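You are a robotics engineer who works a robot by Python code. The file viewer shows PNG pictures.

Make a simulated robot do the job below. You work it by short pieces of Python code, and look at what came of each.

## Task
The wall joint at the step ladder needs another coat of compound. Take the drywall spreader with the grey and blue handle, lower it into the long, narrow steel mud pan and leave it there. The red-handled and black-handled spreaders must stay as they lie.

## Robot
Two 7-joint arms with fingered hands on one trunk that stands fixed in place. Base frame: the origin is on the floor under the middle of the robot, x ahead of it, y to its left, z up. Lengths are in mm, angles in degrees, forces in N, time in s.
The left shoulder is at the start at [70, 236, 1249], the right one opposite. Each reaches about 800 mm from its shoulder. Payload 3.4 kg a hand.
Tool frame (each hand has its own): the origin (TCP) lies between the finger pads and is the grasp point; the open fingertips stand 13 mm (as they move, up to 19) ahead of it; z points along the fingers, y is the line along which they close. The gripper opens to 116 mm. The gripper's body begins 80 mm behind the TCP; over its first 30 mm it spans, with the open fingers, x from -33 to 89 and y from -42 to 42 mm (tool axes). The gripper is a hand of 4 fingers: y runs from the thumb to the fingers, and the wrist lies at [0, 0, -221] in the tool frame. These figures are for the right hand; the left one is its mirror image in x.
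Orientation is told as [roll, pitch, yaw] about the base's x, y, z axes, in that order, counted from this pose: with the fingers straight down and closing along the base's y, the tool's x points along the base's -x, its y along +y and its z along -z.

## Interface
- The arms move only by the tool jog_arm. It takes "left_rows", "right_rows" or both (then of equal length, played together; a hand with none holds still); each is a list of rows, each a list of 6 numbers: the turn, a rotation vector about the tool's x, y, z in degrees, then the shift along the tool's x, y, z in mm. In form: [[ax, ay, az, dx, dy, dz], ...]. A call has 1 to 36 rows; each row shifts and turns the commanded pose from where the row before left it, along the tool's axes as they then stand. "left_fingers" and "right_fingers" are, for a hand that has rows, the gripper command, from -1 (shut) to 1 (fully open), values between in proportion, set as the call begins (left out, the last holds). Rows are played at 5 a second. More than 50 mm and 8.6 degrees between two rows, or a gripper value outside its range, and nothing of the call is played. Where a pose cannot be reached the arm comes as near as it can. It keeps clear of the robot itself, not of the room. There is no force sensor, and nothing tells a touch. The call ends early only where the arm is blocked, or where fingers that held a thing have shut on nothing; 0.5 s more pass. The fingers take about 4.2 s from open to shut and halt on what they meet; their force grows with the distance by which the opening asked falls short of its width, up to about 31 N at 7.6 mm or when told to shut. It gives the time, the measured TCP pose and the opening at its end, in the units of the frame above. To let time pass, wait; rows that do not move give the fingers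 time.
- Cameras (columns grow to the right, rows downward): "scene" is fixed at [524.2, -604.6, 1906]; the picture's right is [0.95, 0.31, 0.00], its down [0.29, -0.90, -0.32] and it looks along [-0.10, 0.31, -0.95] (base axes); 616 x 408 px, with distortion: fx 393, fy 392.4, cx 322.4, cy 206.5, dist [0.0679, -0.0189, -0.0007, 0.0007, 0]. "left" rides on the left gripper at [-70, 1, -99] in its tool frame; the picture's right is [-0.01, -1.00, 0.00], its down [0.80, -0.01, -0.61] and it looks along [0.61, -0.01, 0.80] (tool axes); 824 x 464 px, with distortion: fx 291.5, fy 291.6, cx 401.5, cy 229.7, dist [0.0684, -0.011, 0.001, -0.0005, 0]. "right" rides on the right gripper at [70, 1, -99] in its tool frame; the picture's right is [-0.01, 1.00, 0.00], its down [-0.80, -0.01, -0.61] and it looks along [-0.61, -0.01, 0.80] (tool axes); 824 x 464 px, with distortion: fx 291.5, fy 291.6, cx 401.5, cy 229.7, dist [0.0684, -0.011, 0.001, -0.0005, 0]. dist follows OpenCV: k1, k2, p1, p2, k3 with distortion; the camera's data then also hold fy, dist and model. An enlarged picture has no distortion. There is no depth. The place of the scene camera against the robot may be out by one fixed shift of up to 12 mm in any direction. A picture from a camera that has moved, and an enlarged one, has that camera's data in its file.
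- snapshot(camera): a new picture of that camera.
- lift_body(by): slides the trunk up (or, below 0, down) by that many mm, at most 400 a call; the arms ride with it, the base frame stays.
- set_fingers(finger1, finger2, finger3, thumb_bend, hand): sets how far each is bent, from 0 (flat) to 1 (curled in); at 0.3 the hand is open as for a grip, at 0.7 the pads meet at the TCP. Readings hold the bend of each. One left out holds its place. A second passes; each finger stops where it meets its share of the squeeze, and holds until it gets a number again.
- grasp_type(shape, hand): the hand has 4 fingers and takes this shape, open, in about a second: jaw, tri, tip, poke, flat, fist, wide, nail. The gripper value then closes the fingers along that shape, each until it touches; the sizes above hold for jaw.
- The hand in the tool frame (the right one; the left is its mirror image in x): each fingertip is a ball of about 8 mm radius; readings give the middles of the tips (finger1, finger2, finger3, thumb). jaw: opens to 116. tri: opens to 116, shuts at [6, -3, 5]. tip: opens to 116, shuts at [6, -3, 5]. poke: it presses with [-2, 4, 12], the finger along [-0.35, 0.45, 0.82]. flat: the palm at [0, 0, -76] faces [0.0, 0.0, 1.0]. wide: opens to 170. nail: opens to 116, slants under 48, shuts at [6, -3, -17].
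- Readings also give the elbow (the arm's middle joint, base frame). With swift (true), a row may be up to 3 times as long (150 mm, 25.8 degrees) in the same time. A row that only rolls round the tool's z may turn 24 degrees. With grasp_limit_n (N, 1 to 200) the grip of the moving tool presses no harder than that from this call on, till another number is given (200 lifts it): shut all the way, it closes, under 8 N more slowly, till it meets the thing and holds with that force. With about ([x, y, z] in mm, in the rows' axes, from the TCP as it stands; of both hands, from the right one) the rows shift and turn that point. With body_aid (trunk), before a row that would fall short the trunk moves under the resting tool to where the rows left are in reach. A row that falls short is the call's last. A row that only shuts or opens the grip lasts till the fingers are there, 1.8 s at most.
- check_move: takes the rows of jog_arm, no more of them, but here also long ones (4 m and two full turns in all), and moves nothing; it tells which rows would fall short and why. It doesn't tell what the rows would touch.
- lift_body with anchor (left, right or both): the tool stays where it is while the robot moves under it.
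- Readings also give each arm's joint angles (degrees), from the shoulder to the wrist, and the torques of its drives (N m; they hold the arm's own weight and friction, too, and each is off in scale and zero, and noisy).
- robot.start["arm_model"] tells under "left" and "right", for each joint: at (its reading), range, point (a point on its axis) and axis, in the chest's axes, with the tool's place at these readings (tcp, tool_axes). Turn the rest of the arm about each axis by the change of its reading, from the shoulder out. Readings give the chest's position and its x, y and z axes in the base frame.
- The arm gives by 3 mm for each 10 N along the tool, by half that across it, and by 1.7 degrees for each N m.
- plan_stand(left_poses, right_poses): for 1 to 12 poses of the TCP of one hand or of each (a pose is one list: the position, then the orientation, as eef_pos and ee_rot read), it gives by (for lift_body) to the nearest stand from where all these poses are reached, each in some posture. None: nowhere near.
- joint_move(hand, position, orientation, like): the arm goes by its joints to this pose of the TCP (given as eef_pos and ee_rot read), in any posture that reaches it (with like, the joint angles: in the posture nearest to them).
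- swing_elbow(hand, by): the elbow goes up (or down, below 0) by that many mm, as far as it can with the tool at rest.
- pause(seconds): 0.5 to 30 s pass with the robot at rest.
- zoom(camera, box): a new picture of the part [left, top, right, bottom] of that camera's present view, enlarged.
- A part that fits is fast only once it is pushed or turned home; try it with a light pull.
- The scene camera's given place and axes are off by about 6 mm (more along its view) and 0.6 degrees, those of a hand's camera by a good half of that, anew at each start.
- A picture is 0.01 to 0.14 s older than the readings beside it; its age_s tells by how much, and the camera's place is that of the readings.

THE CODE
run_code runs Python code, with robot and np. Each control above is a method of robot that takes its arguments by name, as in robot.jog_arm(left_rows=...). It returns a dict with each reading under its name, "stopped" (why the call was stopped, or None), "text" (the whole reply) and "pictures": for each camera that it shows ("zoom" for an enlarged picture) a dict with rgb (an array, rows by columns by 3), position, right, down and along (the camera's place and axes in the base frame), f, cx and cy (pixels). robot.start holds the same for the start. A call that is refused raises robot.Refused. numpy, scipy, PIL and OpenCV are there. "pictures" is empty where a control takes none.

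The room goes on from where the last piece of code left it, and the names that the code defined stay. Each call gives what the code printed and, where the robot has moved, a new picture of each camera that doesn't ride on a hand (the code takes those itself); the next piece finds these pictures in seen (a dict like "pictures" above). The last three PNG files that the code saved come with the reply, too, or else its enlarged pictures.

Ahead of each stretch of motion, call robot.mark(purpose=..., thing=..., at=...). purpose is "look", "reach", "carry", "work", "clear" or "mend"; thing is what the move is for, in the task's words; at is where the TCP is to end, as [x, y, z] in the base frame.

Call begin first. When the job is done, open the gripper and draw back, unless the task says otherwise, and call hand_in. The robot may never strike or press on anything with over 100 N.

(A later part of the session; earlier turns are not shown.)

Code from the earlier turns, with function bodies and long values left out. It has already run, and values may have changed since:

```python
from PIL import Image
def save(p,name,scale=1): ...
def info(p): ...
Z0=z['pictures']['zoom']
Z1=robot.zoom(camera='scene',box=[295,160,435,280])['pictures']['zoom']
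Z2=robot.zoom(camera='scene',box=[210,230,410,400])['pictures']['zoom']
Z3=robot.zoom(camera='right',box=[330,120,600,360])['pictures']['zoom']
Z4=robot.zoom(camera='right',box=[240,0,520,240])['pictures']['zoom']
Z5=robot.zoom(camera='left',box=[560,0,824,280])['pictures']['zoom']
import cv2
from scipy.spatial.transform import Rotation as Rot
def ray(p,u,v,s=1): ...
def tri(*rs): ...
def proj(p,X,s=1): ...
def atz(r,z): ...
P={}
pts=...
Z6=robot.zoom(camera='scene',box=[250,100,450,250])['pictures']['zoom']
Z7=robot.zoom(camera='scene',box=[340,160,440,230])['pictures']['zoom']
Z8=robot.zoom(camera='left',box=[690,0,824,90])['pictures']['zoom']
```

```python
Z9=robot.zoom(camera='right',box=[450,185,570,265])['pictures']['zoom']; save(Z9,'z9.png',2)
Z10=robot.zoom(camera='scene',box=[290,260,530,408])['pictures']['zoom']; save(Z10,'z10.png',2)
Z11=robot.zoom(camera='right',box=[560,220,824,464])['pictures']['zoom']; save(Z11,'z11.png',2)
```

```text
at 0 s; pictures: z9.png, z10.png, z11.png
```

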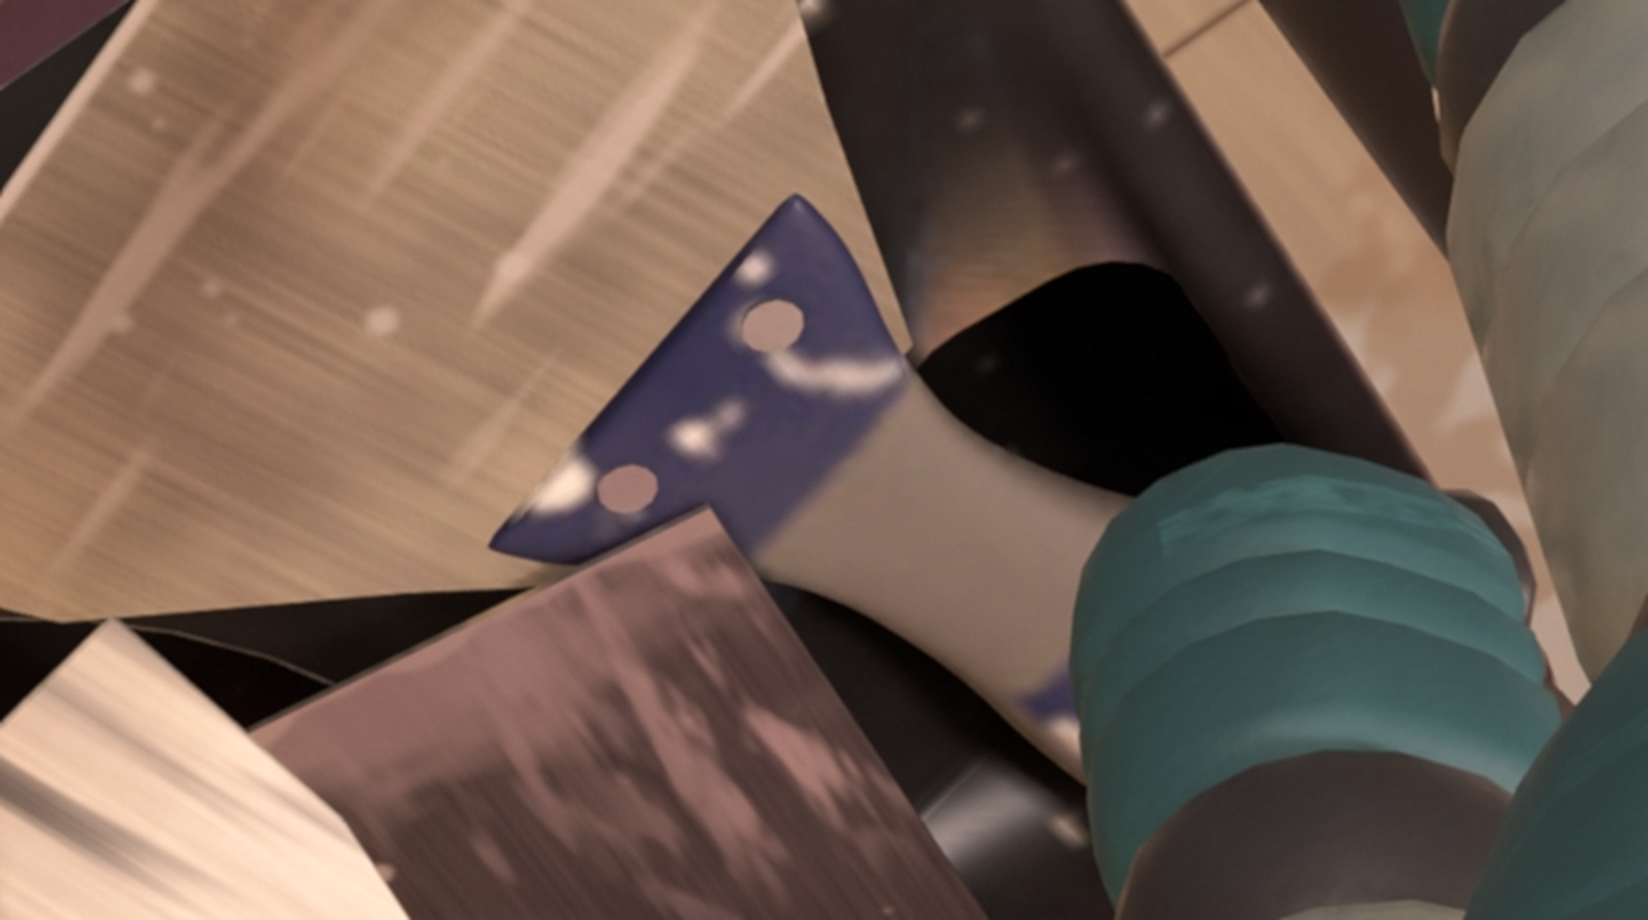

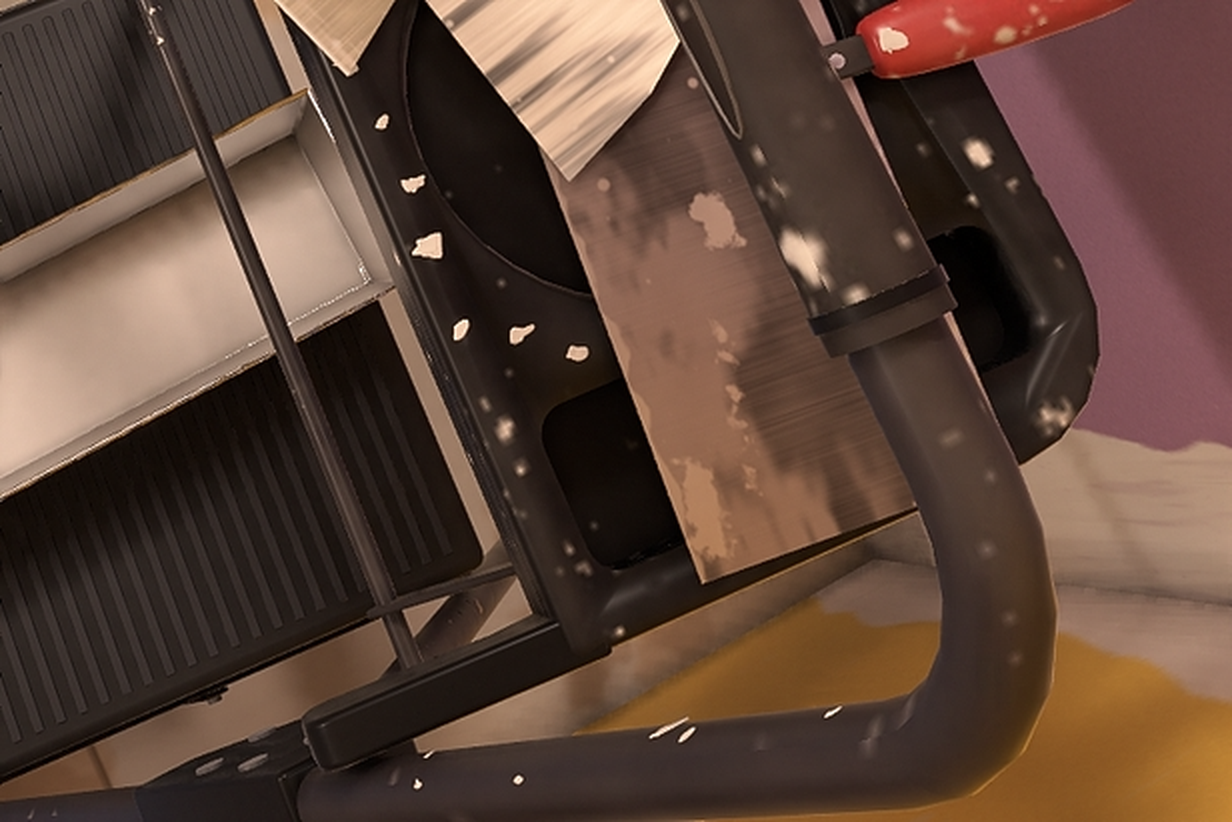

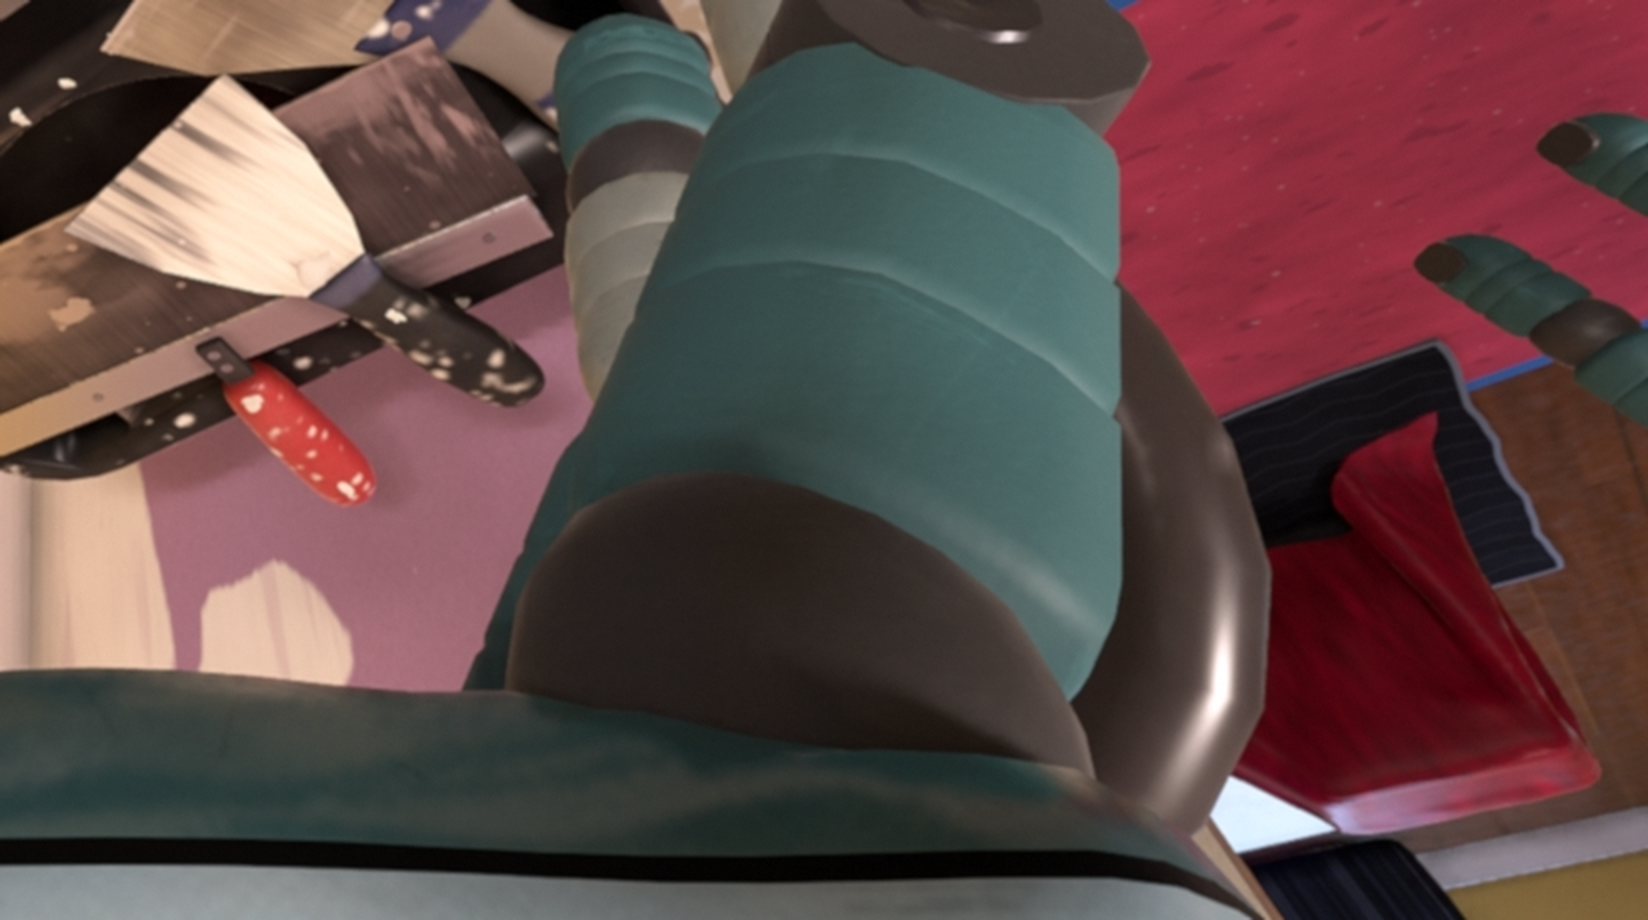

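```python
from scipy.optimize import least_squares
# hoop model: origin o (x,y) of ladder mid at z=1100, heading a, lean, half width w, top z, bend radius, tube r
edge=[(Z6,212,602),(Z6,375,378),(Z6,540,148),(Z6,290,597),(Z6,450,385),(Z6,600,208),(Z6,640,97),(Z6,640,187),(Z6,770,165),(Z6,700,235),(Z6,850,310),(Z6,755,345),(Z6,570,120),(Z6,720,120),
(Z4,1290,290),(Z4,1525,572),(Z4,1240,372),(Z4,1500,715),(Z5,1260,645),(Z5,1640,765),(Z5,1100,700),(Z5,1560,905),
(Z11,1125,285),(Z11,1230,440),(Z11,1270,575),(Z11,1262,715),(Z11,1205,820),(Z11,1075,695),
(Z10,850,360),(Z10,950,322),(Z10,920,510),(Z10,1030,490),(Z10,942,620),(Z10,1056,630),(Z10,905,695),(Z10,1020,755),(Z10,920,805),(Z10,700,722),(Z10,450,750),(Z10,750,818)]
def hoop(q,n=12):
    ox,oy,a,lean,w,zt,rb,r,tap=q
    f=np.array([np.cos(a),np.sin(a),0]); l=np.array([-np.sin(a),np.cos(a),0]); up=f*np.sin(lean)+np.array([0,0,np.cos(lean)])
    O=np.array([ox,oy,1100]); H=(zt-1100)/np.cos(lean)
    side=[(w+tap*(H+1150),-1150)]+[(w-rb+rb*np.cos(t),H-rb+rb*np.sin(t)) for t in np.linspace(0,np.pi/2,n)]
    al=side+[(-s,h) for s,h in side[::-1]]
    return np.array([O+l*s+up*h for s,h in al])
def raypoly(o,d,C):
    Q=C-o; Q=Q-np.outer(Q@d,d); a=Q[:-1]; b=Q[1:]-a
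    t=np.clip(-(a*b).sum(1)/(b*b).sum(1),0,1)
    return np.linalg.norm(a+b*t[:,None],axis=1).min()
rs=[ray(p,u,v,2) for p,u,v in edge]
def res(q): 
    C=hoop(q); return [raypoly(o,d,C)-q[7] for o,d in rs]+[q[8]*100]
best=None
for zt in (1380,1420,1460):
  for lean in (.3,.4):
    s=least_squares(res,[500,-550,.66,lean,215,zt,60,14,0],x_scale=[10,10,.02,.02,10,10,10,1,.01],loss='soft_l1')
    if best is None or s.cost<best.cost: best=s
HQ=best.x; print(np.round(HQ,3).tolist(),np.degrees(HQ[2:4]),best.fun); HC=hoop(HQ); print(HC)
for k,l in {'stepFR':[(Z2,968,640),(Z4,712,692)],'hinge':[(Z6,188,603),(Z4,1232,188)],'hinge2':[(Z6,213,668),(Z4,1148,255)],'hinge3':[(Z6,115,790),(Z4,1005,58)],'rodend':[(Z6,372,660),(Z4,1135,368)],'redend':[(Z0,530*2,232*2),(Z3,895,875)],'blkend':[(Z0,437*2,137*2),(Z3,1070,772)]}.items():
    print(k,tri(*[ray(p,u,v,2) for p,u,v in l]))
for uv in [(790,47),(885,125),(840,75),(722,68),(830,262),(520,243),(612,440),(400,405),(490,525),(310,468),(440,578)]:
    print(uv,atz(ray(Z7,*uv,2),1126))
```

```text
[501.924, -523.637, 0.691, 0.459, 213.104, 1384.991, 63.299, 12.407, -0.0] [39.6 26.3] [-0.1 -0.2  0.6 -0.7 -2.6 -0.1  0.7 -0.2  0.5  0.8  0.4  1.   0.6  0.5
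 -0.9 -0.5 -0.1 -1.4  3.5  0.9  0.4 -0.2 -0.2 -0.6 -0.8 -0.8 -1.2 -4.1
  0.1  0.7  0.4  0.2  0.5 -0.1  0.2  0.4 -0.5 -0.1 -0.1  0.4 -0. ]
[[  -26.2  -684.8    69.1]
 [  453.   -287.5  1328.2]
 [  456.5  -285.5  1336.3]
 [  460.7  -284.5  1344.2]
 [  465.6  -284.5  1351.8]
 [  471.1  -285.6  1358.9]
 [  477.   -287.7  1365.4]
 [  483.2  -290.8  1371.1]
 [  489.7  -294.9  1376. ]
 [  496.2  -299.8  1379.9]
 [  502.7  -305.4  1382.7]
 [  509.   -311.7  1384.4]
 [  514.9  -318.4  1385. ]
 [  706.   -549.2  1385. ]
 [  711.5  -556.4  1384.4]
 [  716.5  -563.7  1382.7]
 [  720.8  -571.1  1379.9]
 [  724.3  -578.4  1376. ]
 [  727.1  -585.5  1371.1]
 [  729.   -592.3  1365.4]
 [  730.   -598.5  1358.9]
 [  730.   -604.1  1351.8]
 [  729.2  -608.9  1344.2]
 [  727.4  -612.9  1336.3]
 [  724.7  -615.9  1328.2]
 [  244.8 -1012.3    69.1]]
stepFR (array([ 702.4, -613.7,  671.2]), [10.7, 10.7])
hinge (array([ 325.8, -372. , 1047.3]), [1.4, 1.4])
hinge2 (array([ 344.7, -394.8, 1043.8]), [1.6, 1.6])
hinge3 (array([ 297. , -434.9,  926.4]), [1.1, 1.1])
rodend (array([ 396.1, -370.3,  987.5]), [16.0, 16.0])
redend (array([ 830.4, -316.7, 1128. ]), [1.2, 1.2])
blkend (array([ 726.7, -255.1, 1138.9]), [1.6, 1.6])
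(790, 47) [ 582.4 -203.7 1126. ]
(885, 125) [ 602.9 -213.7 1126. ]
(840, 75) [ 592.6 -206.4 1126. ]
(722, 68) [ 571.5 -211.8 1126. ]
(830, 262) [ 599.9 -243.4 1126. ]
(520, 243) [ 545.  -257.1 1126. ]
(612, 440) [ 570.8 -289.1 1126. ]
(400, 405) [ 532.6 -294.3 1126. ]
(490, 525) [ 554.1 -311.5 1126. ]
(310, 468) [ 520.5 -311.  1126. ]
(440, 578) [ 548.3 -323.9 1126. ]
at 0 s; pictures: none, as the robot has not moved
```

```python
AM=robot.start['arm_model']
CH0=np.array(robot.start['chest position']); CA=np.array(robot.start['chest axes']).T
def fk(q,dz=0,side='right'):
    m=AM[side]; R=np.eye(3); t=np.zeros(3); pts=[];axs=[]
    for i in range(7):
        p=np.array(m['point'][i]); a=np.array(m['axis'][i]); a=a/np.linalg.norm(a)
        pts.append(R@p+t); axs.append(R@a)
        Ri=Rot.from_rotvec(a*np.radians(q[i]-m['at'][i])).as_matrix()
        t=R@(p-Ri@p)+t; R=R@Ri
    c=CH0+[0,0,dz]
    return CA@(R@np.array(m['tcp'])+t)+c, CA@R@np.array(m['tool_axes']).T, np.array(pts)@CA.T+c, np.array(axs)@CA.T
q0=np.array(AM['right']['at']); print(fk(q0))
RB=np.diag([-1.,1,-1])
def R_of(rpy): return Rot.from_euler('xyz',rpy,degrees=True).as_matrix()@RB
def rpy_of(R): return Rot.from_matrix(R@RB).as_euler('xyz',degrees=True)
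r=robot.check_move(right_rows=[[0,0,-60,0,0,50]]); print(r)
ZA=robot.zoom(camera='scene',box=[60,40,300,270])['pictures']['zoom']
ZB=robot.zoom(camera='scene',box=[340,0,470,100])['pictures']['zoom']; save(ZB,'zb.png',2)
def draw(p,polys,name,s=2,dots=()):
    im=cv2.resize(np.asarray(p['rgb']).astype('uint8'),None,fx=s,fy=s,interpolation=cv2.INTER_CUBIC)
    cols=[(0,255,0),(255,255,0),(0,255,255),(255,0,255),(255,128,0),(255,255,255)]
    for i,C in enumerate(polys):
        uv=proj(p,np.array(C,float),s); cv2.polylines(im,[np.round(np.clip(uv,-1e4,1e4)).astype(np.int32)],False,cols[i%6],1,cv2.LINE_AA)
    for X in dots:
        u,v=proj(p,np.array(X,float),s)[0]; cv2.circle(im,(int(u),int(v)),4,(255,0,0),-1)
    Image.fromarray(im).save(name)
def circ(c,a,r):
    a=a/np.linalg.norm(a); u=np.cross(a,[.3,.2,1]);u/=np.linalg.norm(u);v=np.cross(a,u)
    return [c+r*(u*np.cos(t)+v*np.sin(t)) for t in np.linspace(0,2*np.pi,40)]
p,R,J,A=fk(q0); W=np.array([349.6,-473.4,1579.3])
draw(ZA,[circ(W+A[5]*35,A[5],40),circ(W-A[5]*35,A[5],40),circ(W-A[4]*80,A[4],40),circ(W-A[4]*180,A[4],40),circ(W-[0,0,70],np.array([0,0,1.]),35)],'za.png',2,dots=[W])
```

```text
(array([ 345.3, -471.8, 1361.4]), array([[-1., -0.,  0.],
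       [-0.,  1., -0.],
       [-0., -0., -1.]]), array([[  69.2, -170.1, 1249.4],
       [  69.2, -237. , 1249.4],
       [  61.6, -290.6, 1311. ],
       [  72.1, -414.6, 1459.4],
       [ 152.8, -445.4, 1512.2],
       [ 344.9, -471.6, 1582.9],
       [ 345. , -471.7, 1527.9]]), array([[ 0. , -1. ,  0. ],
       [-1. , -0. , -0.1],
       [-0.1, -0.7,  0.8],
       [-0.1,  0.8,  0.6],
       [ 0.9, -0.1,  0.3],
       [ 0.1,  1. , -0. ],
       [ 0. , -0. , -1. ]]))
{'stopped': None, 'text': 'every row is in reach\nright fingertips at the last pose, as now bent (base frame): [[281.0, -456.0, 1305.0], [300.0, -423.0, 1305.0], [414.0, -489.0, 1305.0], [395.0, -522.0, 1305.0]]', 'every row is in reach': '', 'right fingertips at the last pose, as now bent (base frame)': [[281.0, -456.0, 1305.0], [300.0, -423.0, 1305.0], [414.0, -489.0, 1305.0], [395.0, -522.0, 1305.0]], 'pictures': {}}
at 0 s; pictures: scene, zb.png, za.png
```

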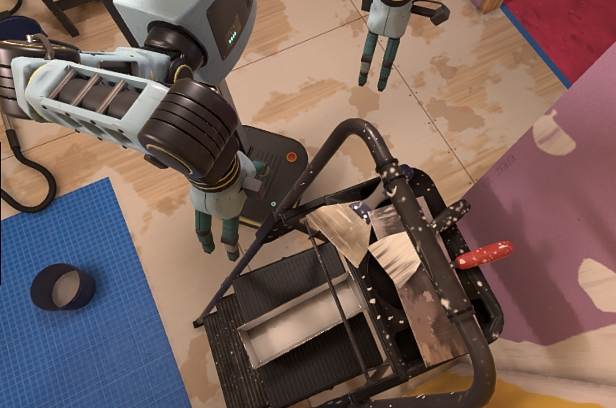

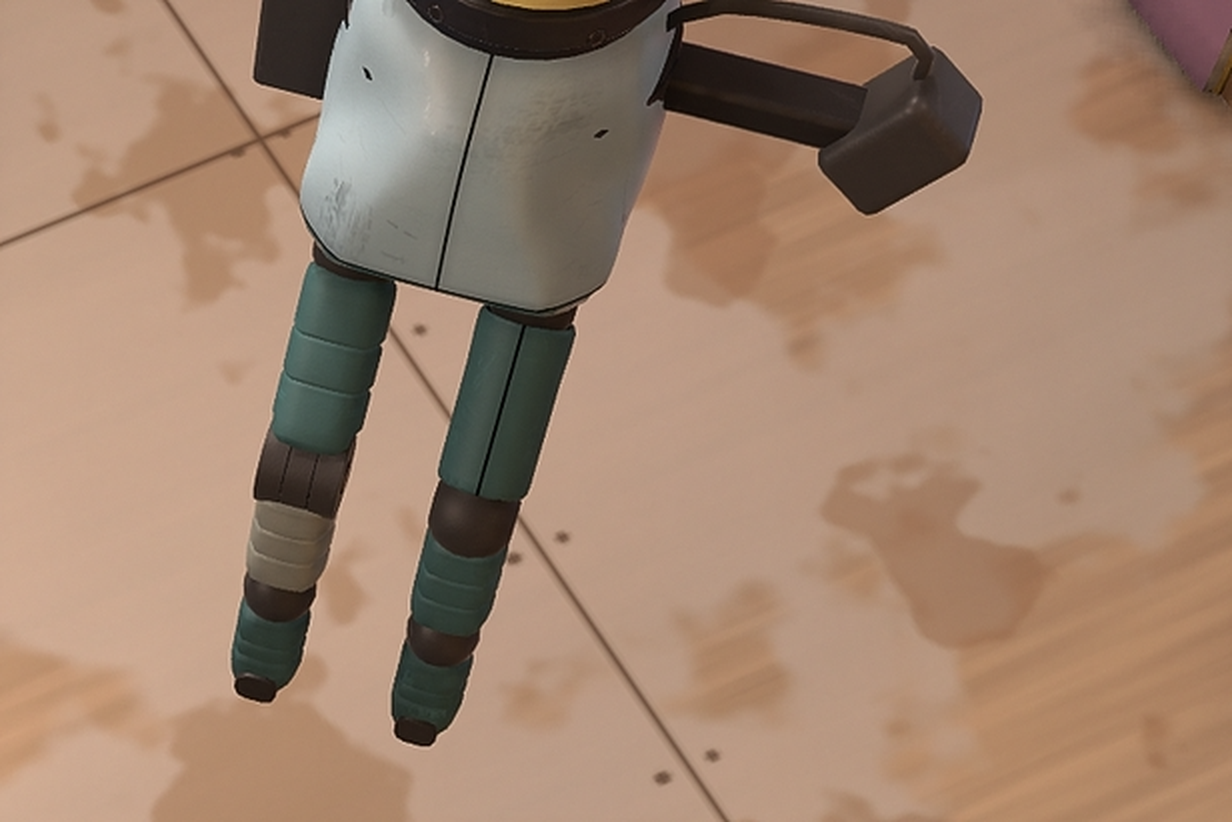

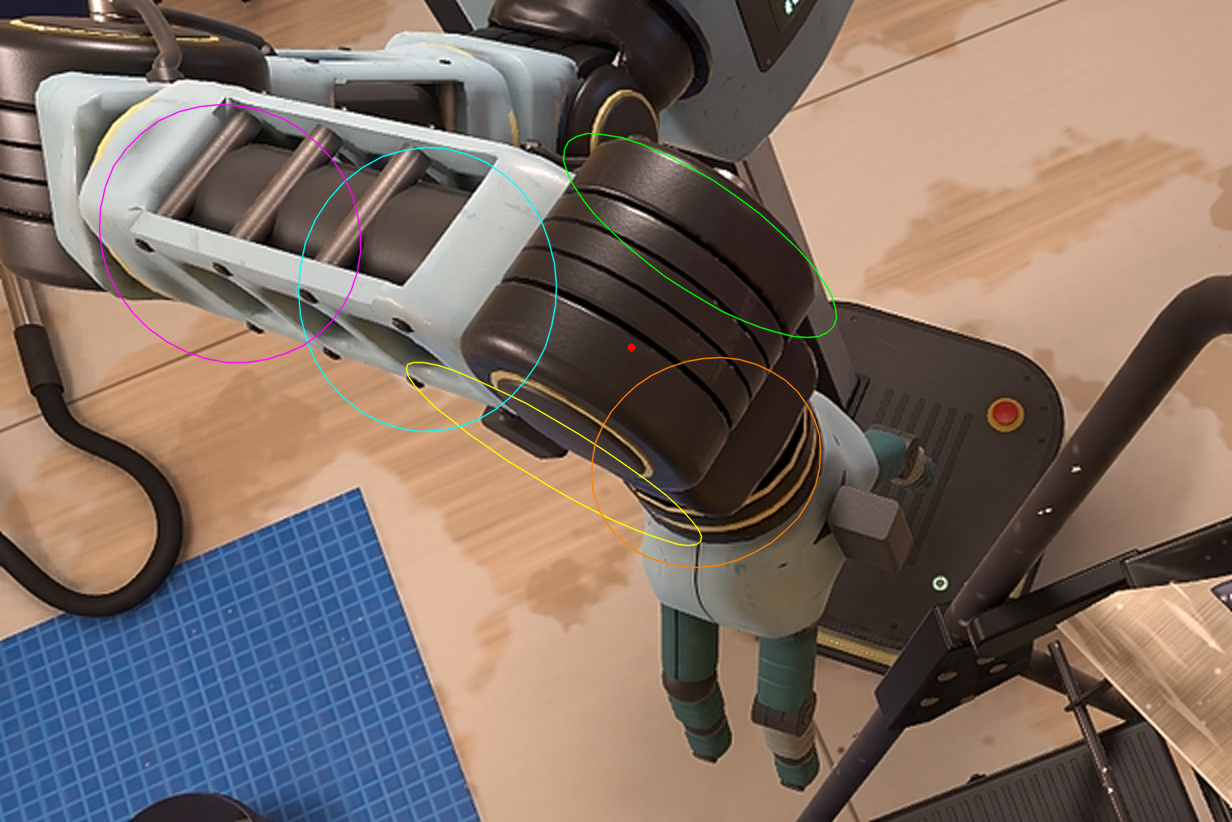

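```python
lo,hi=np.array(AM['right']['range']).T
OFF=np.array([349.6,-473,1358.3])-fk(q0)[0]
def dens(C,step=6):
    out=[]
    for a,b in zip(C[:-1],C[1:]):
        n=max(1,int(np.linalg.norm(np.array(b)-a)/step)); out+=[np.array(a)+(np.array(b)-a)*k/n for k in range(n)]
    return np.array(out+[C[-1]],float)
HD=dens(HC)
fL=np.array([np.cos(HQ[2]),np.sin(HQ[2]),0]); lL=np.array([-fL[1],fL[0],0]); OL=np.array([HQ[0],HQ[1],0])
def lad(X): X=np.array(X)-OL; return np.stack([X@fL,X@lL,X[...,2]],-1)
def unlad(f,l,z): return OL+f*fL+l*lL+[0,0,z]
HR=np.where((HD[:,2]>1380)&(abs(lad(HD)[:,1])<125),18,13)
HR=np.where((HD[:,2]>920)&(HD[:,2]<1050),32,HR)
def segd(Pt,a,b):
    ab=b-a;t=np.clip((Pt-a)@ab/(ab@ab),0,1);return np.linalg.norm(Pt-a-np.outer(t,ab),axis=1)
def clear(q,dz):
    p,R,J,A=fk(q,dz); p=p+OFF; J=J+OFF
    o={}
    o['up']=(segd(HD,J[1],J[3])-HR).min()-50
    o['fore']=(segd(HD,J[3],J[5]-A[4]*np.sign((J[5]-J[3])@A[4])*30)-HR).min()-40
    d=HD-J[5]; ax=d@A[5]; rad=np.linalg.norm(d-np.outer(ax,A[5]),axis=1)
    o['wrist']=(np.hypot(np.maximum(abs(ax)-34,0),np.maximum(rad-38,0))-HR).min()
    o['hand']=(segd(HD,p-R[:,2]*190,p-R[:,2]*40)-HR).min()-45
    o['cam']=(segd(HD,p+R@[30,0,-115],p+R@[82,0,-113])-HR).min()-22
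    return {k:int(v) for k,v in o.items()}
def swivel(J):
    S,E,W=J[1],J[3],J[5]; n=(W-S)/np.linalg.norm(W-S); d=np.array([0,0,-1.]);d=d-n*(d@n);d/=np.linalg.norm(d); o=np.cross(d,n)
    return np.degrees(np.arctan2((E-S)@o,(E-S)@d))   # 0 down, 90 out to the right, 180 up
def ik(p,R,dz,sw,qi):
    def f(q):
        pp,RR,J,A=fk(q,dz)
        return np.r_[pp+OFF-p,np.degrees(Rot.from_matrix(RR@R.T).as_rotvec())*3,0.3*((swivel(J)-sw+180)%360-180)]
    s=least_squares(f,np.clip(qi,lo+1,hi-1),bounds=(lo,hi),max_nfev=40); return s.x,np.abs(s.fun).max()
print('swivel now',swivel(fk(q0)[2]))
E0=np.array([481,-416,1115.]); h=np.array([.472,.8815,0]); up=np.array([0,0,1.])
def graspR(al,camtop):
    z=h*np.sin(np.radians(al))-up*np.cos(np.radians(al)); x=h*np.cos(np.radians(al))+up*np.sin(np.radians(al))
    if not camtop: x=-x
    return np.stack([x,np.cross(z,x),z],1)
import time;t=time.time()
for al in (38,45):
  R=graspR(al,True); pin=E0+h*185; pin[2]=1125; p=pin-R@[-19,0,5]
  for dz in (0,-100):
    qi=q0.copy(); qi[6]=165
    for sw in (130,110,90,70,50,30):
        q,e=ik(p,R,dz,sw,qi)
        if e>1:
            q2=q.copy();q2[6]=-q[6]; q2,e2=ik(p,R,dz,sw,q2)
            if e2<e:q,e=q2,e2
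        qi=q; print(al,dz,sw,q,round(e,1),clear(q,dz),fk(q,dz)[2][3])
print(time.time()-t)
```

```text
swivel now 119.3323320396944
38 0 130 [ -38.2  135.6   24.6   86.9  -17.2   49.8 -153.9] 0.0 {'up': 204, 'fore': 27, 'wrist': 8, 'hand': 32, 'cam': 85} [ 215.7 -419.8 1393.5]
38 0 110 [ -51.6  124.    49.    86.9  -41.    56.2 -139.6] 0.0 {'up': 194, 'fore': 32, 'wrist': 9, 'hand': 32, 'cam': 85} [ 215.  -451.5 1340.9]
38 0 90 [ -66.   119.5   69.7   87.   -53.6   62.  -133.3] 2.3 {'up': 183, 'fore': 35, 'wrist': 11, 'hand': 32, 'cam': 85} [ 217.7 -461.8 1304.7]
38 0 70 [ -66.   119.4   69.8   87.1  -53.7   62.  -133.2] 8.3 {'up': 183, 'fore': 35, 'wrist': 11, 'hand': 32, 'cam': 85} [ 217.3 -462.1 1304.6]
38 0 50 [ -66.   119.3   69.9   87.3  -53.8   62.  -133. ] 14.3 {'up': 183, 'fore': 35, 'wrist': 12, 'hand': 32, 'cam': 85} [ 217.  -462.3 1304.5]
38 0 30 [ -66.   119.2   70.    87.4  -54.    62.  -132.9] 20.3 {'up': 183, 'fore': 34, 'wrist': 12, 'hand': 32, 'cam': 84} [ 216.7 -462.5 1304.4]
38 -100 130 [ -30.8  140.2   25.9   78.3  -13.9   62.8 -149.5] 0.0 {'up': 178, 'fore': 25, 'wrist': 7, 'hand': 32, 'cam': 85} [ 203.3 -402.2 1323.6]
38 -100 110 [ -42.2  129.7   49.1   78.3  -35.    67.7 -137.5] 0.0 {'up': 162, 'fore': 29, 'wrist': 9, 'hand': 32, 'cam': 85} [ 211.8 -433.4 1278.7]
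38 -100 90 [ -62.1  124.    80.2   78.3  -53.9   76.2 -128.5] 0.0 {'up': 136, 'fore': 30, 'wrist': 13, 'hand': 32, 'cam': 85} [ 227.4 -447.9 1227.6]
38 -100 70 [ -66.   123.7   85.9   78.4  -56.8   77.8 -127.3] 5.0 {'up': 129, 'fore': 30, 'wrist': 14, 'hand': 32, 'cam': 85} [ 230.5 -448.6 1219.1]
38 -100 50 [ -66.   123.7   86.    78.5  -56.9   77.8 -127.3] 11.0 {'up': 129, 'fore': 30, 'wrist': 14, 'hand': 32, 'cam': 85} [ 230.3 -448.7 1219. ]
38 -100 30 [ -66.   123.6   86.    78.5  -56.9   77.8 -127.2] 17.0 {'up': 130, 'fore': 30, 'wrist': 14, 'hand': 32, 'cam': 85} [ 230.2 -448.8 1219. ]
45 0 130 [ -36.8  133.    21.    89.    -7.9   46.5 -163.3] 0.0 {'up': 211, 'fore': 43, 'wrist': 34, 'hand': 37, 'cam': 80} [ 206.9 -429.9 1388.9]
45 0 110 [ -50.1  120.7   45.4   89.   -33.8   51.3 -146.8] 0.0 {'up': 204, 'fore': 46, 'wrist': 32, 'hand': 37, 'cam': 80} [ 202.7 -461.7 1334.8]
45 0 90 [ -66.   115.7   67.8   89.   -47.6   56.6 -139.1] 2.3 {'up': 193, 'fore': 46, 'wrist': 32, 'hand': 37, 'cam': 80} [ 203.7 -472.  1297.5]
45 0 70 [ -66.   115.6   67.9   89.2  -47.7   56.6 -139. ] 8.3 {'up': 193, 'fore': 46, 'wrist': 32, 'hand': 36, 'cam': 79} [ 203.4 -472.2 1297.4]
45 0 50 [ -66.   115.5   68.    89.3  -47.9   56.6 -138.8] 14.3 {'up': 193, 'fore': 46, 'wrist': 32, 'hand': 36, 'cam': 79} [ 203.1 -472.4 1297.3]
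45 0 30 [ -66.   115.4   68.1   89.4  -48.1   56.5 -138.7] 20.2 {'up': 194, 'fore': 45, 'wrist': 32, 'hand': 36, 'cam': 79} [ 202.7 -472.6 1297.2]
45 -100 130 [ -28.4  137.7   21.6   81.7   -6.3   58.4 -156.2] 0.0 {'up': 188, 'fore': 37, 'wrist': 33, 'hand': 37, 'cam': 80} [ 192.3 -413.2 1321. ]
45 -100 110 [ -39.6  126.2   44.6   81.7  -28.8   62.2 -142.6] 0.0 {'up': 174, 'fore': 41, 'wrist': 32, 'hand': 37, 'cam': 80} [ 198.3 -445.7 1273.6]
45 -100 90 [ -61.7  119.5   78.    81.7  -48.8   70.  -132. ] 0.0 {'up': 142, 'fore': 42, 'wrist': 33, 'hand': 37, 'cam': 80} [ 212.3 -461.1 1219.7]
45 -100 70 [ -66.   119.2   84.    81.7  -51.8   71.5 -130.7] 5.1 {'up': 136, 'fore': 42, 'wrist': 33, 'hand': 37, 'cam': 80} [ 215.  -461.8 1211.2]
45 -100 50 [ -66.   119.1   84.1   81.8  -51.8   71.5 -130.6] 11.0 {'up': 136, 'fore': 42, 'wrist': 33, 'hand': 37, 'cam': 79} [ 214.9 -461.9 1211.1]
45 -100 30 [ -66.   119.1   84.2   81.9  -51.9   71.5 -130.5] 17.0 {'up': 136, 'fore': 42, 'wrist': 33, 'hand': 36, 'cam': 79} [ 214.8 -462.  1211.1]
0.9977414608001709
at 0 s; pictures: none, as the robot has not moved
```

```python
rt=np.array([h[1],-h[0],0])
for al,ph in ((0,0),(-8,0),(-8,6),(-12,8)):
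  R=Rot.from_rotvec(-h*np.radians(ph)).as_matrix()@graspR(al,False); pin=E0+h*186; pin[2]=1126; p=pin-R@[0,0,5]
  for dz in (0,120,180):
    qi=q0.copy()
    for sw in (130,160,180,210):
        q,e=ik(p,R,dz,sw,qi); qi=q; print(al,ph,dz,sw,q,round(e,1),clear(q,dz),fk(q,dz)[2][3],p-221*R[:,2])
pc=(P['p1']+P['p2']+P['p3']+P['p4'])/4; pu=(P['p3']+P['p4']-P['p1']-P['p2']);pu[2]=0;pu/=np.linalg.norm(pu); pl=np.cross(up,pu); print(pc,pu)
Rz=Rot.from_rotvec(up*(np.arctan2(pu[1],pu[0])-np.arctan2(h[1],h[0]))).as_matrix()
for name,Rg,qi0 in (('A',graspR(45,True),[-40,125,30,89,-20,50,-150]),('B',graspR(-8,False),q0)):
  for roll in (-35,35):
    R=Rot.from_rotvec(pu*np.radians(roll)).as_matrix()@Rz@Rg; p=pc+pu*50;p[2]=740
    for dz in (-150,-250,-350,-450):
      qi=np.array(qi0,float)
      for sw in (130,90):
        q,e=ik(p,R,dz,sw,qi); qi=q; print(name,roll,dz,sw,q,round(e,1),clear(q,dz),p-221*R[:,2])
```

```text
52} [ 297.2 -367.4 1450.8] [ 563.  -213.3 1348.6]
-8 6 120 180 [-66.  147.   49.9  80.6 -73.7  71.4  67.2] 17.2 {'up': 144, 'fore': -27, 'wrist': 42, 'hand': 49, 'cam': 53} [ 297.2 -367.4 1450.8] [ 563.  -213.3 1348.6]
-8 6 120 210 [-66.  147.   49.8  80.6 -73.6  71.3  67.1] 26.2 {'up': 144, 'fore': -28, 'wrist': 42, 'hand': 49, 'cam': 53} [ 297.2 -367.5 1450.8] [ 563.  -213.3 1348.6]
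-8 6 180 130 [-66.  147.   40.9  85.6 -74.1  57.7  69.9] 14.9 {'up': 175, 'fore': -21, 'wrist': 20, 'hand': 27, 'cam': 41} [ 297.  -370.1 1507.1] [ 563.  -213.3 1348.6]
-8 6 180 160 [-66.  147.   40.8  85.6 -74.   57.6  69.9] 14.8 {'up': 175, 'fore': -21, 'wrist': 19, 'hand': 27, 'cam': 41} [ 297.  -370.1 1507.1] [ 563.  -213.3 1348.6]
-8 6 180 180 [-66.  147.   40.7  85.6 -73.9  57.5  69.8] 15.2 {'up': 175, 'fore': -21, 'wrist': 19, 'hand': 27, 'cam': 41} [ 297.  -370.2 1507.1] [ 563.  -213.3 1348.6]
-8 6 180 210 [-66.  147.   40.6  85.5 -73.8  57.4  69.7] 24.2 {'up': 175, 'fore': -22, 'wrist': 19, 'hand': 27, 'cam': 41} [ 297.  -370.2 1507.1] [ 563.  -213.3 1348.6]
-12 8 0 130 [-66.  147.   70.2  74.2 -81.5  96.2  65.9] 6.7 {'up': 94, 'fore': -35, 'wrist': 62, 'hand': 66, 'cam': 55} [ 296.2 -363.2 1339.9] [ 563.9 -196.1 1344.9]
-12 8 0 160 [-64.2 147.   67.4  75.  -79.7  94.5  65.9] 15.1 {'up': 99, 'fore': -35, 'wrist': 59, 'hand': 65, 'cam': 54} [ 293.5 -363.6 1345.7] [ 563.9 -196.1 1344.9]
-12 8 0 180 [-62.7 147.   65.2  75.6 -78.2  93.   65.9] 20.5 {'up': 103, 'fore': -34, 'wrist': 57, 'hand': 63, 'cam': 53} [ 291.2 -364.  1350.6] [ 563.9 -196.1 1344.9]
-12 8 0 210 [-60.9 147.   62.6  76.6 -76.5  91.3  65.8] 28.9 {'up': 108, 'fore': -33, 'wrist': 55, 'hand': 60, 'cam': 51} [ 288.2 -364.5 1356.4] [ 563.9 -196.1 1344.9]
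-12 8 120 130 [-66.  147.   50.8  82.9 -78.1  73.1  71. ] 9.6 {'up': 144, 'fore': -21, 'wrist': 46, 'hand': 50, 'cam': 46} [ 297.2 -367.2 1451.2] [ 563.9 -196.1 1344.9]
-12 8 120 160 [-66.  147.   50.8  82.9 -78.   73.   71. ] 11.4 {'up': 144, 'fore': -21, 'wrist': 46, 'hand': 50, 'cam': 46} [ 297.2 -367.2 1451.2] [ 563.9 -196.1 1344.9]
-12 8 120 180 [-66.  147.   50.7  82.9 -78.   73.   71. ] 17.4 {'up': 144, 'fore': -21, 'wrist': 46, 'hand': 50, 'cam': 46} [ 297.2 -367.2 1451.1] [ 563.9 -196.1 1344.9]
-12 8 120 210 [-66.  147.   50.7  82.9 -77.9  72.9  70.9] 26.4 {'up': 144, 'fore': -21, 'wrist': 46, 'hand': 50, 'cam': 46} [ 297.2 -367.2 1451.1] [ 563.9 -196.1 1344.9]
-12 8 180 130 [-66.  147.   41.8  87.5 -78.6  59.6  74. ] 17.7 {'up': 176, 'fore': -14, 'wrist': 24, 'hand': 28, 'cam': 34} [ 297.  -369.8 1507.5] [ 563.9 -196.1 1344.9]
-12 8 180 160 [-66.  147.   41.7  87.5 -78.6  59.5  73.9] 17.7 {'up': 176, 'fore': -15, 'wrist': 24, 'hand': 28, 'cam': 34} [ 297.  -369.8 1507.5] [ 563.9 -196.1 1344.9]
-12 8 180 180 [-66.  147.   41.7  87.4 -78.5  59.5  73.9] 17.7 {'up': 176, 'fore': -15, 'wrist': 24, 'hand': 28, 'cam': 34} [ 297.  -369.9 1507.5] [ 563.9 -196.1 1344.9]
-12 8 180 210 [-66.  147.   41.6  87.4 -78.4  59.4  73.8] 24.4 {'up': 176, 'fore': -15, 'wrist': 23, 'hand': 28, 'cam': 35} [ 297.  -369.9 1507.4] [ 563.9 -196.1 1344.9]
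[ 453.8 -563.6  771.6] [0.7 0.7 0. ]
A -35 -150 130 [ -33.5   67.7   13.5   90.4  -82.1   21.5 -172. ] 16.8 {'up': 186, 'fore': 56, 'wrist': 56, 'hand': 69, 'cam': 102} [ 315.3 -575.4  868. ]
A -35 -150 90 [ -29.3   61.3   15.9   90.   -88.2   27.8 -172. ] 16.5 {'up': 183, 'fore': 56, 'wrist': 58, 'hand': 70, 'cam': 102} [ 315.3 -575.4  868. ]
A -35 -250 130 [ -56.1   70.5   44.7   97.9  -73.8   30.7 -172. ] 12.2 {'up': 175, 'fore': 67, 'wrist': 69, 'hand': 79, 'cam': 102} [ 315.3 -575.4  868. ]
A -35 -250 90 [ -39.2   62.9   37.    96.8  -82.3   39.9 -172. ] 5.6 {'up': 175, 'fore': 64, 'wrist': 73, 'hand': 82, 'cam': 102} [ 315.3 -575.4  868. ]
A -35 -350 130 [ -66.    70.8   68.    99.8  -69.4   43.3 -169.8] 14.0 {'up': 166, 'fore': 69, 'wrist': 81, 'hand': 89, 'cam': 102} [ 315.3 -575.4  868. ]
A -35 -350 90 [ -66.    70.7   68.1   99.9  -69.6   43.4 -169.6] 2.0 {'up': 167, 'fore': 69, 'wrist': 81, 'hand': 88, 'cam': 102} [ 315.3 -575.4  868. ]
A -35 -450 130 [  48.5  113.3  -49.7   99.   -45.4   40.8 -172. ] 8.5 {'up': 158, 'fore': 66, 'wrist': 78, 'hand': 86, 'cam': 102} [ 315.3 -575.4  868. ]
A -35 -450 90 [  70.4  108.1  -63.4   98.4  -57.2   47.5 -166.5] 0.0 {'up': 149, 'fore': 66, 'wrist': 81, 'hand': 88, 'cam': 102} [ 315.3 -575.4  868. ]
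A 35 -150 130 [ -66.   112.7   10.8   60.7    4.9   60.4 -172. ] 43.1 {'up': 119, 'fore': 98, 'wrist': 135, 'hand': 133, 'cam': 153} [ 442.  -702.1  868. ]
A 35 -150 90 [ -66.   111.9   11.7   61.     3.8   60.2 -172. ] 43.1 {'up': 121, 'fore': 99, 'wrist': 136, 'hand': 133, 'cam': 153} [ 442.  -702.1  868. ]
A 35 -250 130 [ -66.   117.5    8.8   46.9   12.7   81.3 -172. ] 19.9 {'up': 63, 'fore': 63, 'wrist': 100, 'hand': 112, 'cam': 132} [ 442.  -702.1  868. ]
A 35 -250 90 [ -66.   116.2   11.3   47.4   10.3   80.8 -171.8] 20.1 {'up': 66, 'fore': 66, 'wrist': 101, 'hand': 113, 'cam': 133} [ 442.  -702.1  868. ]
A 35 -350 130 [ -66.   120.2   15.3   32.4   10.9   98.9 -163.8] 8.4 {'up': 18, 'fore': 26, 'wrist': 81, 'hand': 92, 'cam': 121} [ 442.  -702.1  868. ]
A 35 -350 90 [ -66.   115.6   28.7   35.4   -2.2   96.8 -159.9] 12.2 {'up': 33, 'fore': 40, 'wrist': 84, 'hand': 95, 'cam': 122} [ 442.  -702.1  868. ]
A 35 -450 130 [ -66.   123.8   28.2   16.3    4.1  113.3 -152.8] 7.0 {'up': -29, 'fore': -19, 'wrist': 80, 'hand': 88, 'cam': 119} [ 442.  -702.1  868. ]
A 35 -450 90 [ -66.   119.    50.3   22.   -16.6  110.8 -148.7] 7.8 {'up': -13, 'fore': -5, 'wrist': 83, 'hand': 90, 'cam': 120} [ 442.  -702.1  868. ]
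B -35 -150 130 [ -65.2  117.7   23.1   95.8 -128.3   50.6  103.6] 0.0 {'up': 104, 'fore': -21, 'wrist': 34, 'hand': 59, 'cam': 112} [ 422.1 -417.8  919.3]
B -35 -150 90 [ -66.   115.3   25.7   96.3 -129.3   51.7  101.8] 11.2 {'up': 109, 'fore': -20, 'wrist': 32, 'hand': 57, 'cam': 111} [ 422.1 -417.8  919.3]
B -35 -250 130 [ -35.4  120.4    5.1  104.5 -115.1   54.1   94.1] 0.0 {'up': 107, 'fore': -27, 'wrist': 36, 'hand': 59, 'cam': 112} [ 422.1 -417.8  919.3]
B -35 -250 90 [ -66.    99.6   50.1  104.5 -127.8   71.6   82. ] 3.8 {'up': 109, 'fore': -26, 'wrist': 39, 'hand': 58, 'cam': 112} [ 422.1 -417.8  919.3]
B -35 -350 130 [-16.3 126.3  -1.6 106.3 -99.8  58.4  81.7] 0.0 {'up': 106, 'fore': -39, 'wrist': 39, 'hand': 59, 'cam': 112} [ 422.1 -417.8  919.3]
B -35 -350 90 [ -66.    96.6   68.4  106.3 -122.2   86.1   70.7] 0.3 {'up': 99, 'fore': -30, 'wrist': 44, 'hand': 59, 'cam': 112} [ 422.1 -417.8  919.3]
B -35 -450 130 [ -6.6 132.6  -0.3 101.3 -85.4  65.1  68.6] 0.0 {'up': 102, 'fore': -54, 'wrist': 45, 'hand': 59, 'cam': 112} [ 422.1 -417.8  919.3]
B -35 -450 90 [ -36.4  102.7   51.3  101.3 -112.3   93.9   64.1] 0.0 {'up': 68, 'fore': -22, 'wrist': 46, 'hand': 59, 'cam': 112} [ 422.1 -417.8  919.3]
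B 35 -150 130 [-66.  137.4   1.7  59.1 -19.9  65.7  16.5] 56.2 {'up': 55, 'fore': 26, 'wrist': 126, 'hand': 133, 'cam': 152} [ 599.6 -595.3  919.3]
B 35 -150 90 [-66.  136.2   3.7  59.2 -22.4  66.   17.6] 56.3 {'up': 57, 'fore': 28, 'wrist': 126, 'hand': 132, 'cam': 152} [ 599.6 -595.3  919.3]
B 35 -250 130 [-66.  139.8   4.4  44.6 -19.6  87.3  14.9] 37.9 {'up': -8, 'fore': -14, 'wrist': 100, 'hand': 120, 'cam': 152} [ 599.6 -595.3  919.3]
B 35 -250 90 [-66.  137.7   9.1  45.  -24.5  87.7  16.7] 38.2 {'up': -2, 'fore': -9, 'wrist': 101, 'hand': 120, 'cam': 153} [ 599.6 -595.3  919.3]
B 35 -350 130 [-66.  141.2  11.4  29.2 -24.7 106.7  14.1] 28.5 {'up': -54, 'fore': -58, 'wrist': 92, 'hand': 113, 'cam': 146} [ 599.6 -595.3  919.3]
B 35 -350 90 [-66.  138.3  21.4  30.6 -34.  107.3  16.7] 29.2 {'up': -49, 'fore': -50, 'wrist': 93, 'hand': 113, 'cam': 147} [ 599.6 -595.3  919.3]
B 35 -450 130 [-58.4 145.3   3.2  23.9 -20.5 115.   12. ] 35.2 {'up': -37, 'fore': -41, 'wrist': 104, 'hand': 124, 'cam': 156} [ 599.6 -595.3  919.3]
B 35 -450 90 [-57.9 142.3  15.4  25.4 -31.7 115.   15. ] 36.9 {'up': -37, 'fore': -42, 'wrist': 104, 'hand': 124, 'cam': 157} [ 599.6 -595.3  919.3]
at 0 s; pictures: none, as the robot has not moved
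```

```python
def rows_of(p,R,poses):
    rows=[]
    for p2,R2 in poses:
        rows.append(np.r_[np.degrees(Rot.from_matrix(R.T@R2).as_rotvec()),R.T@(p2-p)].tolist()); p,R=p2,R2
    return rows
def pose(r): return np.array(r['right_eef_pos']),R_of(r['right_ee_rot'])
def ease(n,k=3):
    w=np.ones(n)
    for i in range(min(k,n//2)): w[i]=w[-1-i]=(i+1)/(k+1)
    return np.cumsum(w)/w.sum()
def rv(a,d): return Rot.from_rotvec(np.array(a)/np.linalg.norm(a)*np.radians(d)).as_matrix()
def bez(C,t):
    C=[np.array(c,float) for c in C]
    while len(C)>1: C=[a+(b-a)*t for a,b in zip(C[:-1],C[1:])]
    return C[0]
def show(r):
    for k in ['stopped','time_s','right_eef_pos','right_ee_rot','right_grip_width','right_bend','right_fingertips','right_joint angles','right_joint torques','right_elbow','chest position']: print(k,r.get(k))
h=h/np.linalg.norm(h); rt=np.array([h[1],-h[0],0])
p0,Rs=pose(robot.start)
W1=E0+h*55; W1[2]=1195
yaw=np.degrees(np.arctan2(h[1],h[0]))+180
path=[(bez([p0,[385,-480,1270],W1-h*80+[0,0,5],W1],t), rv(rt,45*t**1.5)@rv(up,yaw*t)@Rs) for t in ease(33,2)]
rows=rows_of(p0,Rs,path); print(np.linalg.norm(np.array(rows)[:,:3],axis=1).max())
for sw in (119,100):
  qi=q0.copy()
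  for i,(p,R) in enumerate(path):
    qi,e=ik(p,R,0,sw,qi)
    if i%4==0: print(i,p,qi,round(e,1),clear(qi,0))
print(robot.check_move(right_rows=rows)['text'])
p,R=path[-1]; print([p+R@np.array(t) for t in robot.start['right_fingertips']])
Rg=graspR(45,True); pin=E0+h*185; pin[2]=1125; pg=pin-Rg@[-19,0,10]
print(robot.check_move(right_rows=rows_of(p0,Rs,path+[(pg,Rg)]))['text'])
Rp=rv(pu,-35)@Rz@graspR(35,True); pp=pc+pu*50; pp[2]=800
print(robot.check_move(right_rows=rows_of(p0,Rs,path[2::3]+[(pg,Rg),(W1-h*120,Rg),(pp,Rp)]))['text'])
for al in (27,45):
  Rp=rv(pu,-35)@Rz@graspR(al,True); pp[2]=740
  for dz in (-100,-200,-300):
    qi=np.array([-40,70,30,89,-70,40,-160.])
    for sw in (90,70,50):
        qi,e=ik(pp,Rp,dz,sw,qi); print(al,dz,sw,qi,round(e,1),clear(qi,dz))
```

```text
8.084636042854385
0 [ 350.8 -473.2 1355.5] [  6.9 138.7   3.2  75.5 -43.3 109.7  79.9] 0.0 {'up': 279, 'fore': 249, 'wrist': 228, 'hand': 162, 'cam': 225}
4 [ 365.5 -473.3 1325.1] [  6.6 136.2   1.4  79.1 -43.1 104.7  52.6] 0.0 {'up': 279, 'fore': 229, 'wrist': 205, 'hand': 146, 'cam': 213}
8 [ 385.1 -469.  1294.4] [  5.2 133.5   0.2  81.4 -41.8  99.1  22.3] 0.0 {'up': 278, 'fore': 210, 'wrist': 184, 'hand': 126, 'cam': 195}
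12 [ 407.1 -460.3 1266.7] [  2.9 130.9  -0.3  82.6 -39.6  93.3  -8.5] 0.0 {'up': 276, 'fore': 193, 'wrist': 165, 'hand': 107, 'cam': 170}
16 [ 430.3 -447.5 1242.6] [ -0.1 128.4  -0.1  83.2 -36.5  87.5 -40. ] 0.0 {'up': 273, 'fore': 179, 'wrist': 149, 'hand': 90, 'cam': 143}
20 [ 453.5 -430.9 1222.8] [ -3.6 126.    0.6  83.5 -32.4  81.7 -72.3] 0.0 {'up': 270, 'fore': 167, 'wrist': 135, 'hand': 75, 'cam': 96}
24 [ 475.4 -410.7 1207.8] [  -7.   123.9    1.6   84.1  -27.3   75.9 -105.5] 0.0 {'up': 265, 'fore': 157, 'wrist': 125, 'hand': 63, 'cam': 57}
28 [ 494.8 -387.2 1198.2] [ -10.1  121.9    2.5   85.1  -21.    70.1 -139.6] 0.0 {'up': 262, 'fore': 151, 'wrist': 118, 'hand': 54, 'cam': 37}
32 [ 507.  -367.5 1195. ] [ -12.   120.6    2.9   86.5  -15.4   65.7 -166.1] 0.0 {'up': 259, 'fore': 149, 'wrist': 116, 'hand': 49, 'cam': 37}
0 [ 350.8 -473.2 1355.5] [  5.4 130.7  14.   75.7 -51.5 115.   85.3] 1.9 {'up': 278, 'fore': 248, 'wrist': 229, 'hand': 162, 'cam': 225}
4 [ 365.5 -473.3 1325.1] [  3.3 123.7  18.2  79.1 -55.7 113.4  60.5] 0.0 {'up': 275, 'fore': 227, 'wrist': 206, 'hand': 146, 'cam': 213}
8 [ 385.1 -469.  1294.4] [  2.1 120.7  16.6  81.4 -54.9 107.9  30.4] 0.0 {'up': 273, 'fore': 208, 'wrist': 185, 'hand': 126, 'cam': 195}
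12 [ 407.1 -460.3 1266.7] [ -0.3 117.9  16.1  82.6 -53.3 102.   -0.2] 0.0 {'up': 270, 'fore': 192, 'wrist': 166, 'hand': 107, 'cam': 170}
16 [ 430.3 -447.5 1242.6] [ -3.7 115.3  16.7  83.2 -51.   95.8 -31.4] 0.0 {'up': 266, 'fore': 179, 'wrist': 150, 'hand': 90, 'cam': 143}
20 [ 453.5 -430.9 1222.8] [ -7.9 113.   18.1  83.5 -47.9  89.5 -63.1] 0.0 {'up': 262, 'fore': 167, 'wrist': 136, 'hand': 75, 'cam': 96}
24 [ 475.4 -410.7 1207.8] [-12.4 110.8  20.1  84.1 -43.8  82.9 -95.5] 0.0 {'up': 257, 'fore': 159, 'wrist': 126, 'hand': 63, 'cam': 57}
28 [ 494.8 -387.2 1198.2] [ -16.8  108.8   22.    85.1  -38.8   76.2 -128.6] 0.0 {'up': 254, 'fore': 153, 'wrist': 120, 'hand': 54, 'cam': 37}
32 [ 507.  -367.5 1195. ] [ -19.6  107.3   23.2   86.5  -34.4   71.  -154. ] 0.0 {'up': 251, 'fore': 151, 'wrist': 117, 'hand': 49, 'cam': 37}
every row is in reach
right fingertips at the last pose, as now bent (base frame): [[571.0, -383.0, 1207.0], [558.0, -407.0, 1180.0], [442.0, -344.0, 1180.0], [455.0, -321.0, 1207.0]]
[array([ 573.6, -383.8, 1204.8]), array([ 561. , -407.2, 1178.2]), array([ 443.9, -344.8, 1178.4]), array([ 457.2, -321.8, 1204.2])]
every row is in reach
right fingertips at the last pose, as now bent (base frame): [[635.0, -263.0, 1157.0], [623.0, -286.0, 1131.0], [506.0, -224.0, 1130.0], [519.0, -201.0, 1157.0]]
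right hand would fall short: row 14 (row 14: joint 7 at its end (1 is at the shoulder); short by 105.0 mm and 11.0 degrees; another posture of the arm reaches the last pose; with body_aid the robot looks for a place from which the rows are in reach)
right fingertips at the last pose, as now bent (base frame): [[536.0, -551.0, 846.0], [523.0, -582.0, 828.0], [447.0, -505.0, 752.0], [460.0, -475.0, 770.0]]
27 -100 90 [ -19.    67.    -4.1   87.5 -117.2   23.2 -141. ] 0.0 {'up': 184, 'fore': 29, 'wrist': 37, 'hand': 53, 'cam': 116}
27 -100 70 [ -17.8   52.5    8.8   87.5 -120.7   34.7 -154.1] 0.0 {'up': 176, 'fore': 24, 'wrist': 35, 'hand': 53, 'cam': 116}
27 -100 50 [ -12.9   38.5   19.1   87.5 -127.2   45.7 -165.5] 0.0 {'up': 164, 'fore': 15, 'wrist': 32, 'hand': 53, 'cam': 116}
27 -200 90 [ -44.8   72.9   29.3  100.9 -112.5   33.4 -136.9] 0.0 {'up': 175, 'fore': 33, 'wrist': 37, 'hand': 53, 'cam': 116}
27 -200 70 [ -27.    58.5   24.8  100.9 -118.6   46.7 -146.7] 0.0 {'up': 171, 'fore': 30, 'wrist': 37, 'hand': 53, 'cam': 116}
27 -200 50 [ -15.6   44.    27.8  100.9 -126.3   59.1 -156.5] 0.0 {'up': 150, 'fore': 18, 'wrist': 34, 'hand': 53, 'cam': 116}
27 -300 90 [ -66.    74.3   63.   107.4 -103.6   45.5 -137.6] 1.0 {'up': 167, 'fore': 35, 'wrist': 37, 'hand': 53, 'cam': 116}
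27 -300 70 [ -33.5   65.3   41.4  107.4 -111.3   57.8 -142.5] 0.0 {'up': 156, 'fore': 32, 'wrist': 37, 'hand': 53, 'cam': 116}
27 -300 50 [ -13.5   51.9   35.   107.4 -121.    71.5 -150. ] 0.0 {'up': 113, 'fore': 15, 'wrist': 36, 'hand': 53, 'cam': 116}
45 -100 90 [ -22.2   61.5    2.5   84.5  -89.2   20.6 -172. ] 21.5 {'up': 188, 'fore': 45, 'wrist': 50, 'hand': 62, 'cam': 102}
45 -100 70 [ -21.8   58.9    4.9   84.4  -91.9   23.2 -172. ] 21.7 {'up': 186, 'fore': 44, 'wrist': 50, 'hand': 63, 'cam': 102}
45 -100 50 [ -21.2   56.3    7.1   84.4  -94.6   25.7 -172. ] 22.0 {'up': 185, 'fore': 43, 'wrist': 50, 'hand': 63, 'cam': 103}
45 -200 90 [ -34.1   61.2   27.    94.1  -86.3   34.8 -172. ] 11.1 {'up': 178, 'fore': 60, 'wrist': 66, 'hand': 76, 'cam': 102}
45 -200 70 [ -29.8   57.1   27.4   93.9  -90.5   39.2 -172. ] 11.0 {'up': 177, 'fore': 56, 'wrist': 67, 'hand': 77, 'cam': 102}
45 -200 50 [ -26.1   53.1   28.2   93.9  -94.6   43.4 -172. ] 11.3 {'up': 175, 'fore': 52, 'wrist': 67, 'hand': 77, 'cam': 102}
45 -300 90 [ -53.3   68.2   51.8   98.7  -73.8   40.4 -172. ] 2.4 {'up': 175, 'fore': 69, 'wrist': 78, 'hand': 87, 'cam': 102}
45 -300 70 [ -36.6   61.8   43.8   98.1  -82.5   48.9 -171.1] 0.0 {'up': 164, 'fore': 62, 'wrist': 80, 'hand': 88, 'cam': 102}
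45 -300 50 [ -17.7   50.    40.4   98.1  -96.6   63.2 -171. ] 0.0 {'up': 126, 'fore': 41, 'wrist': 80, 'hand': 88, 'cam': 102}
at 0 s; pictures: scene
```

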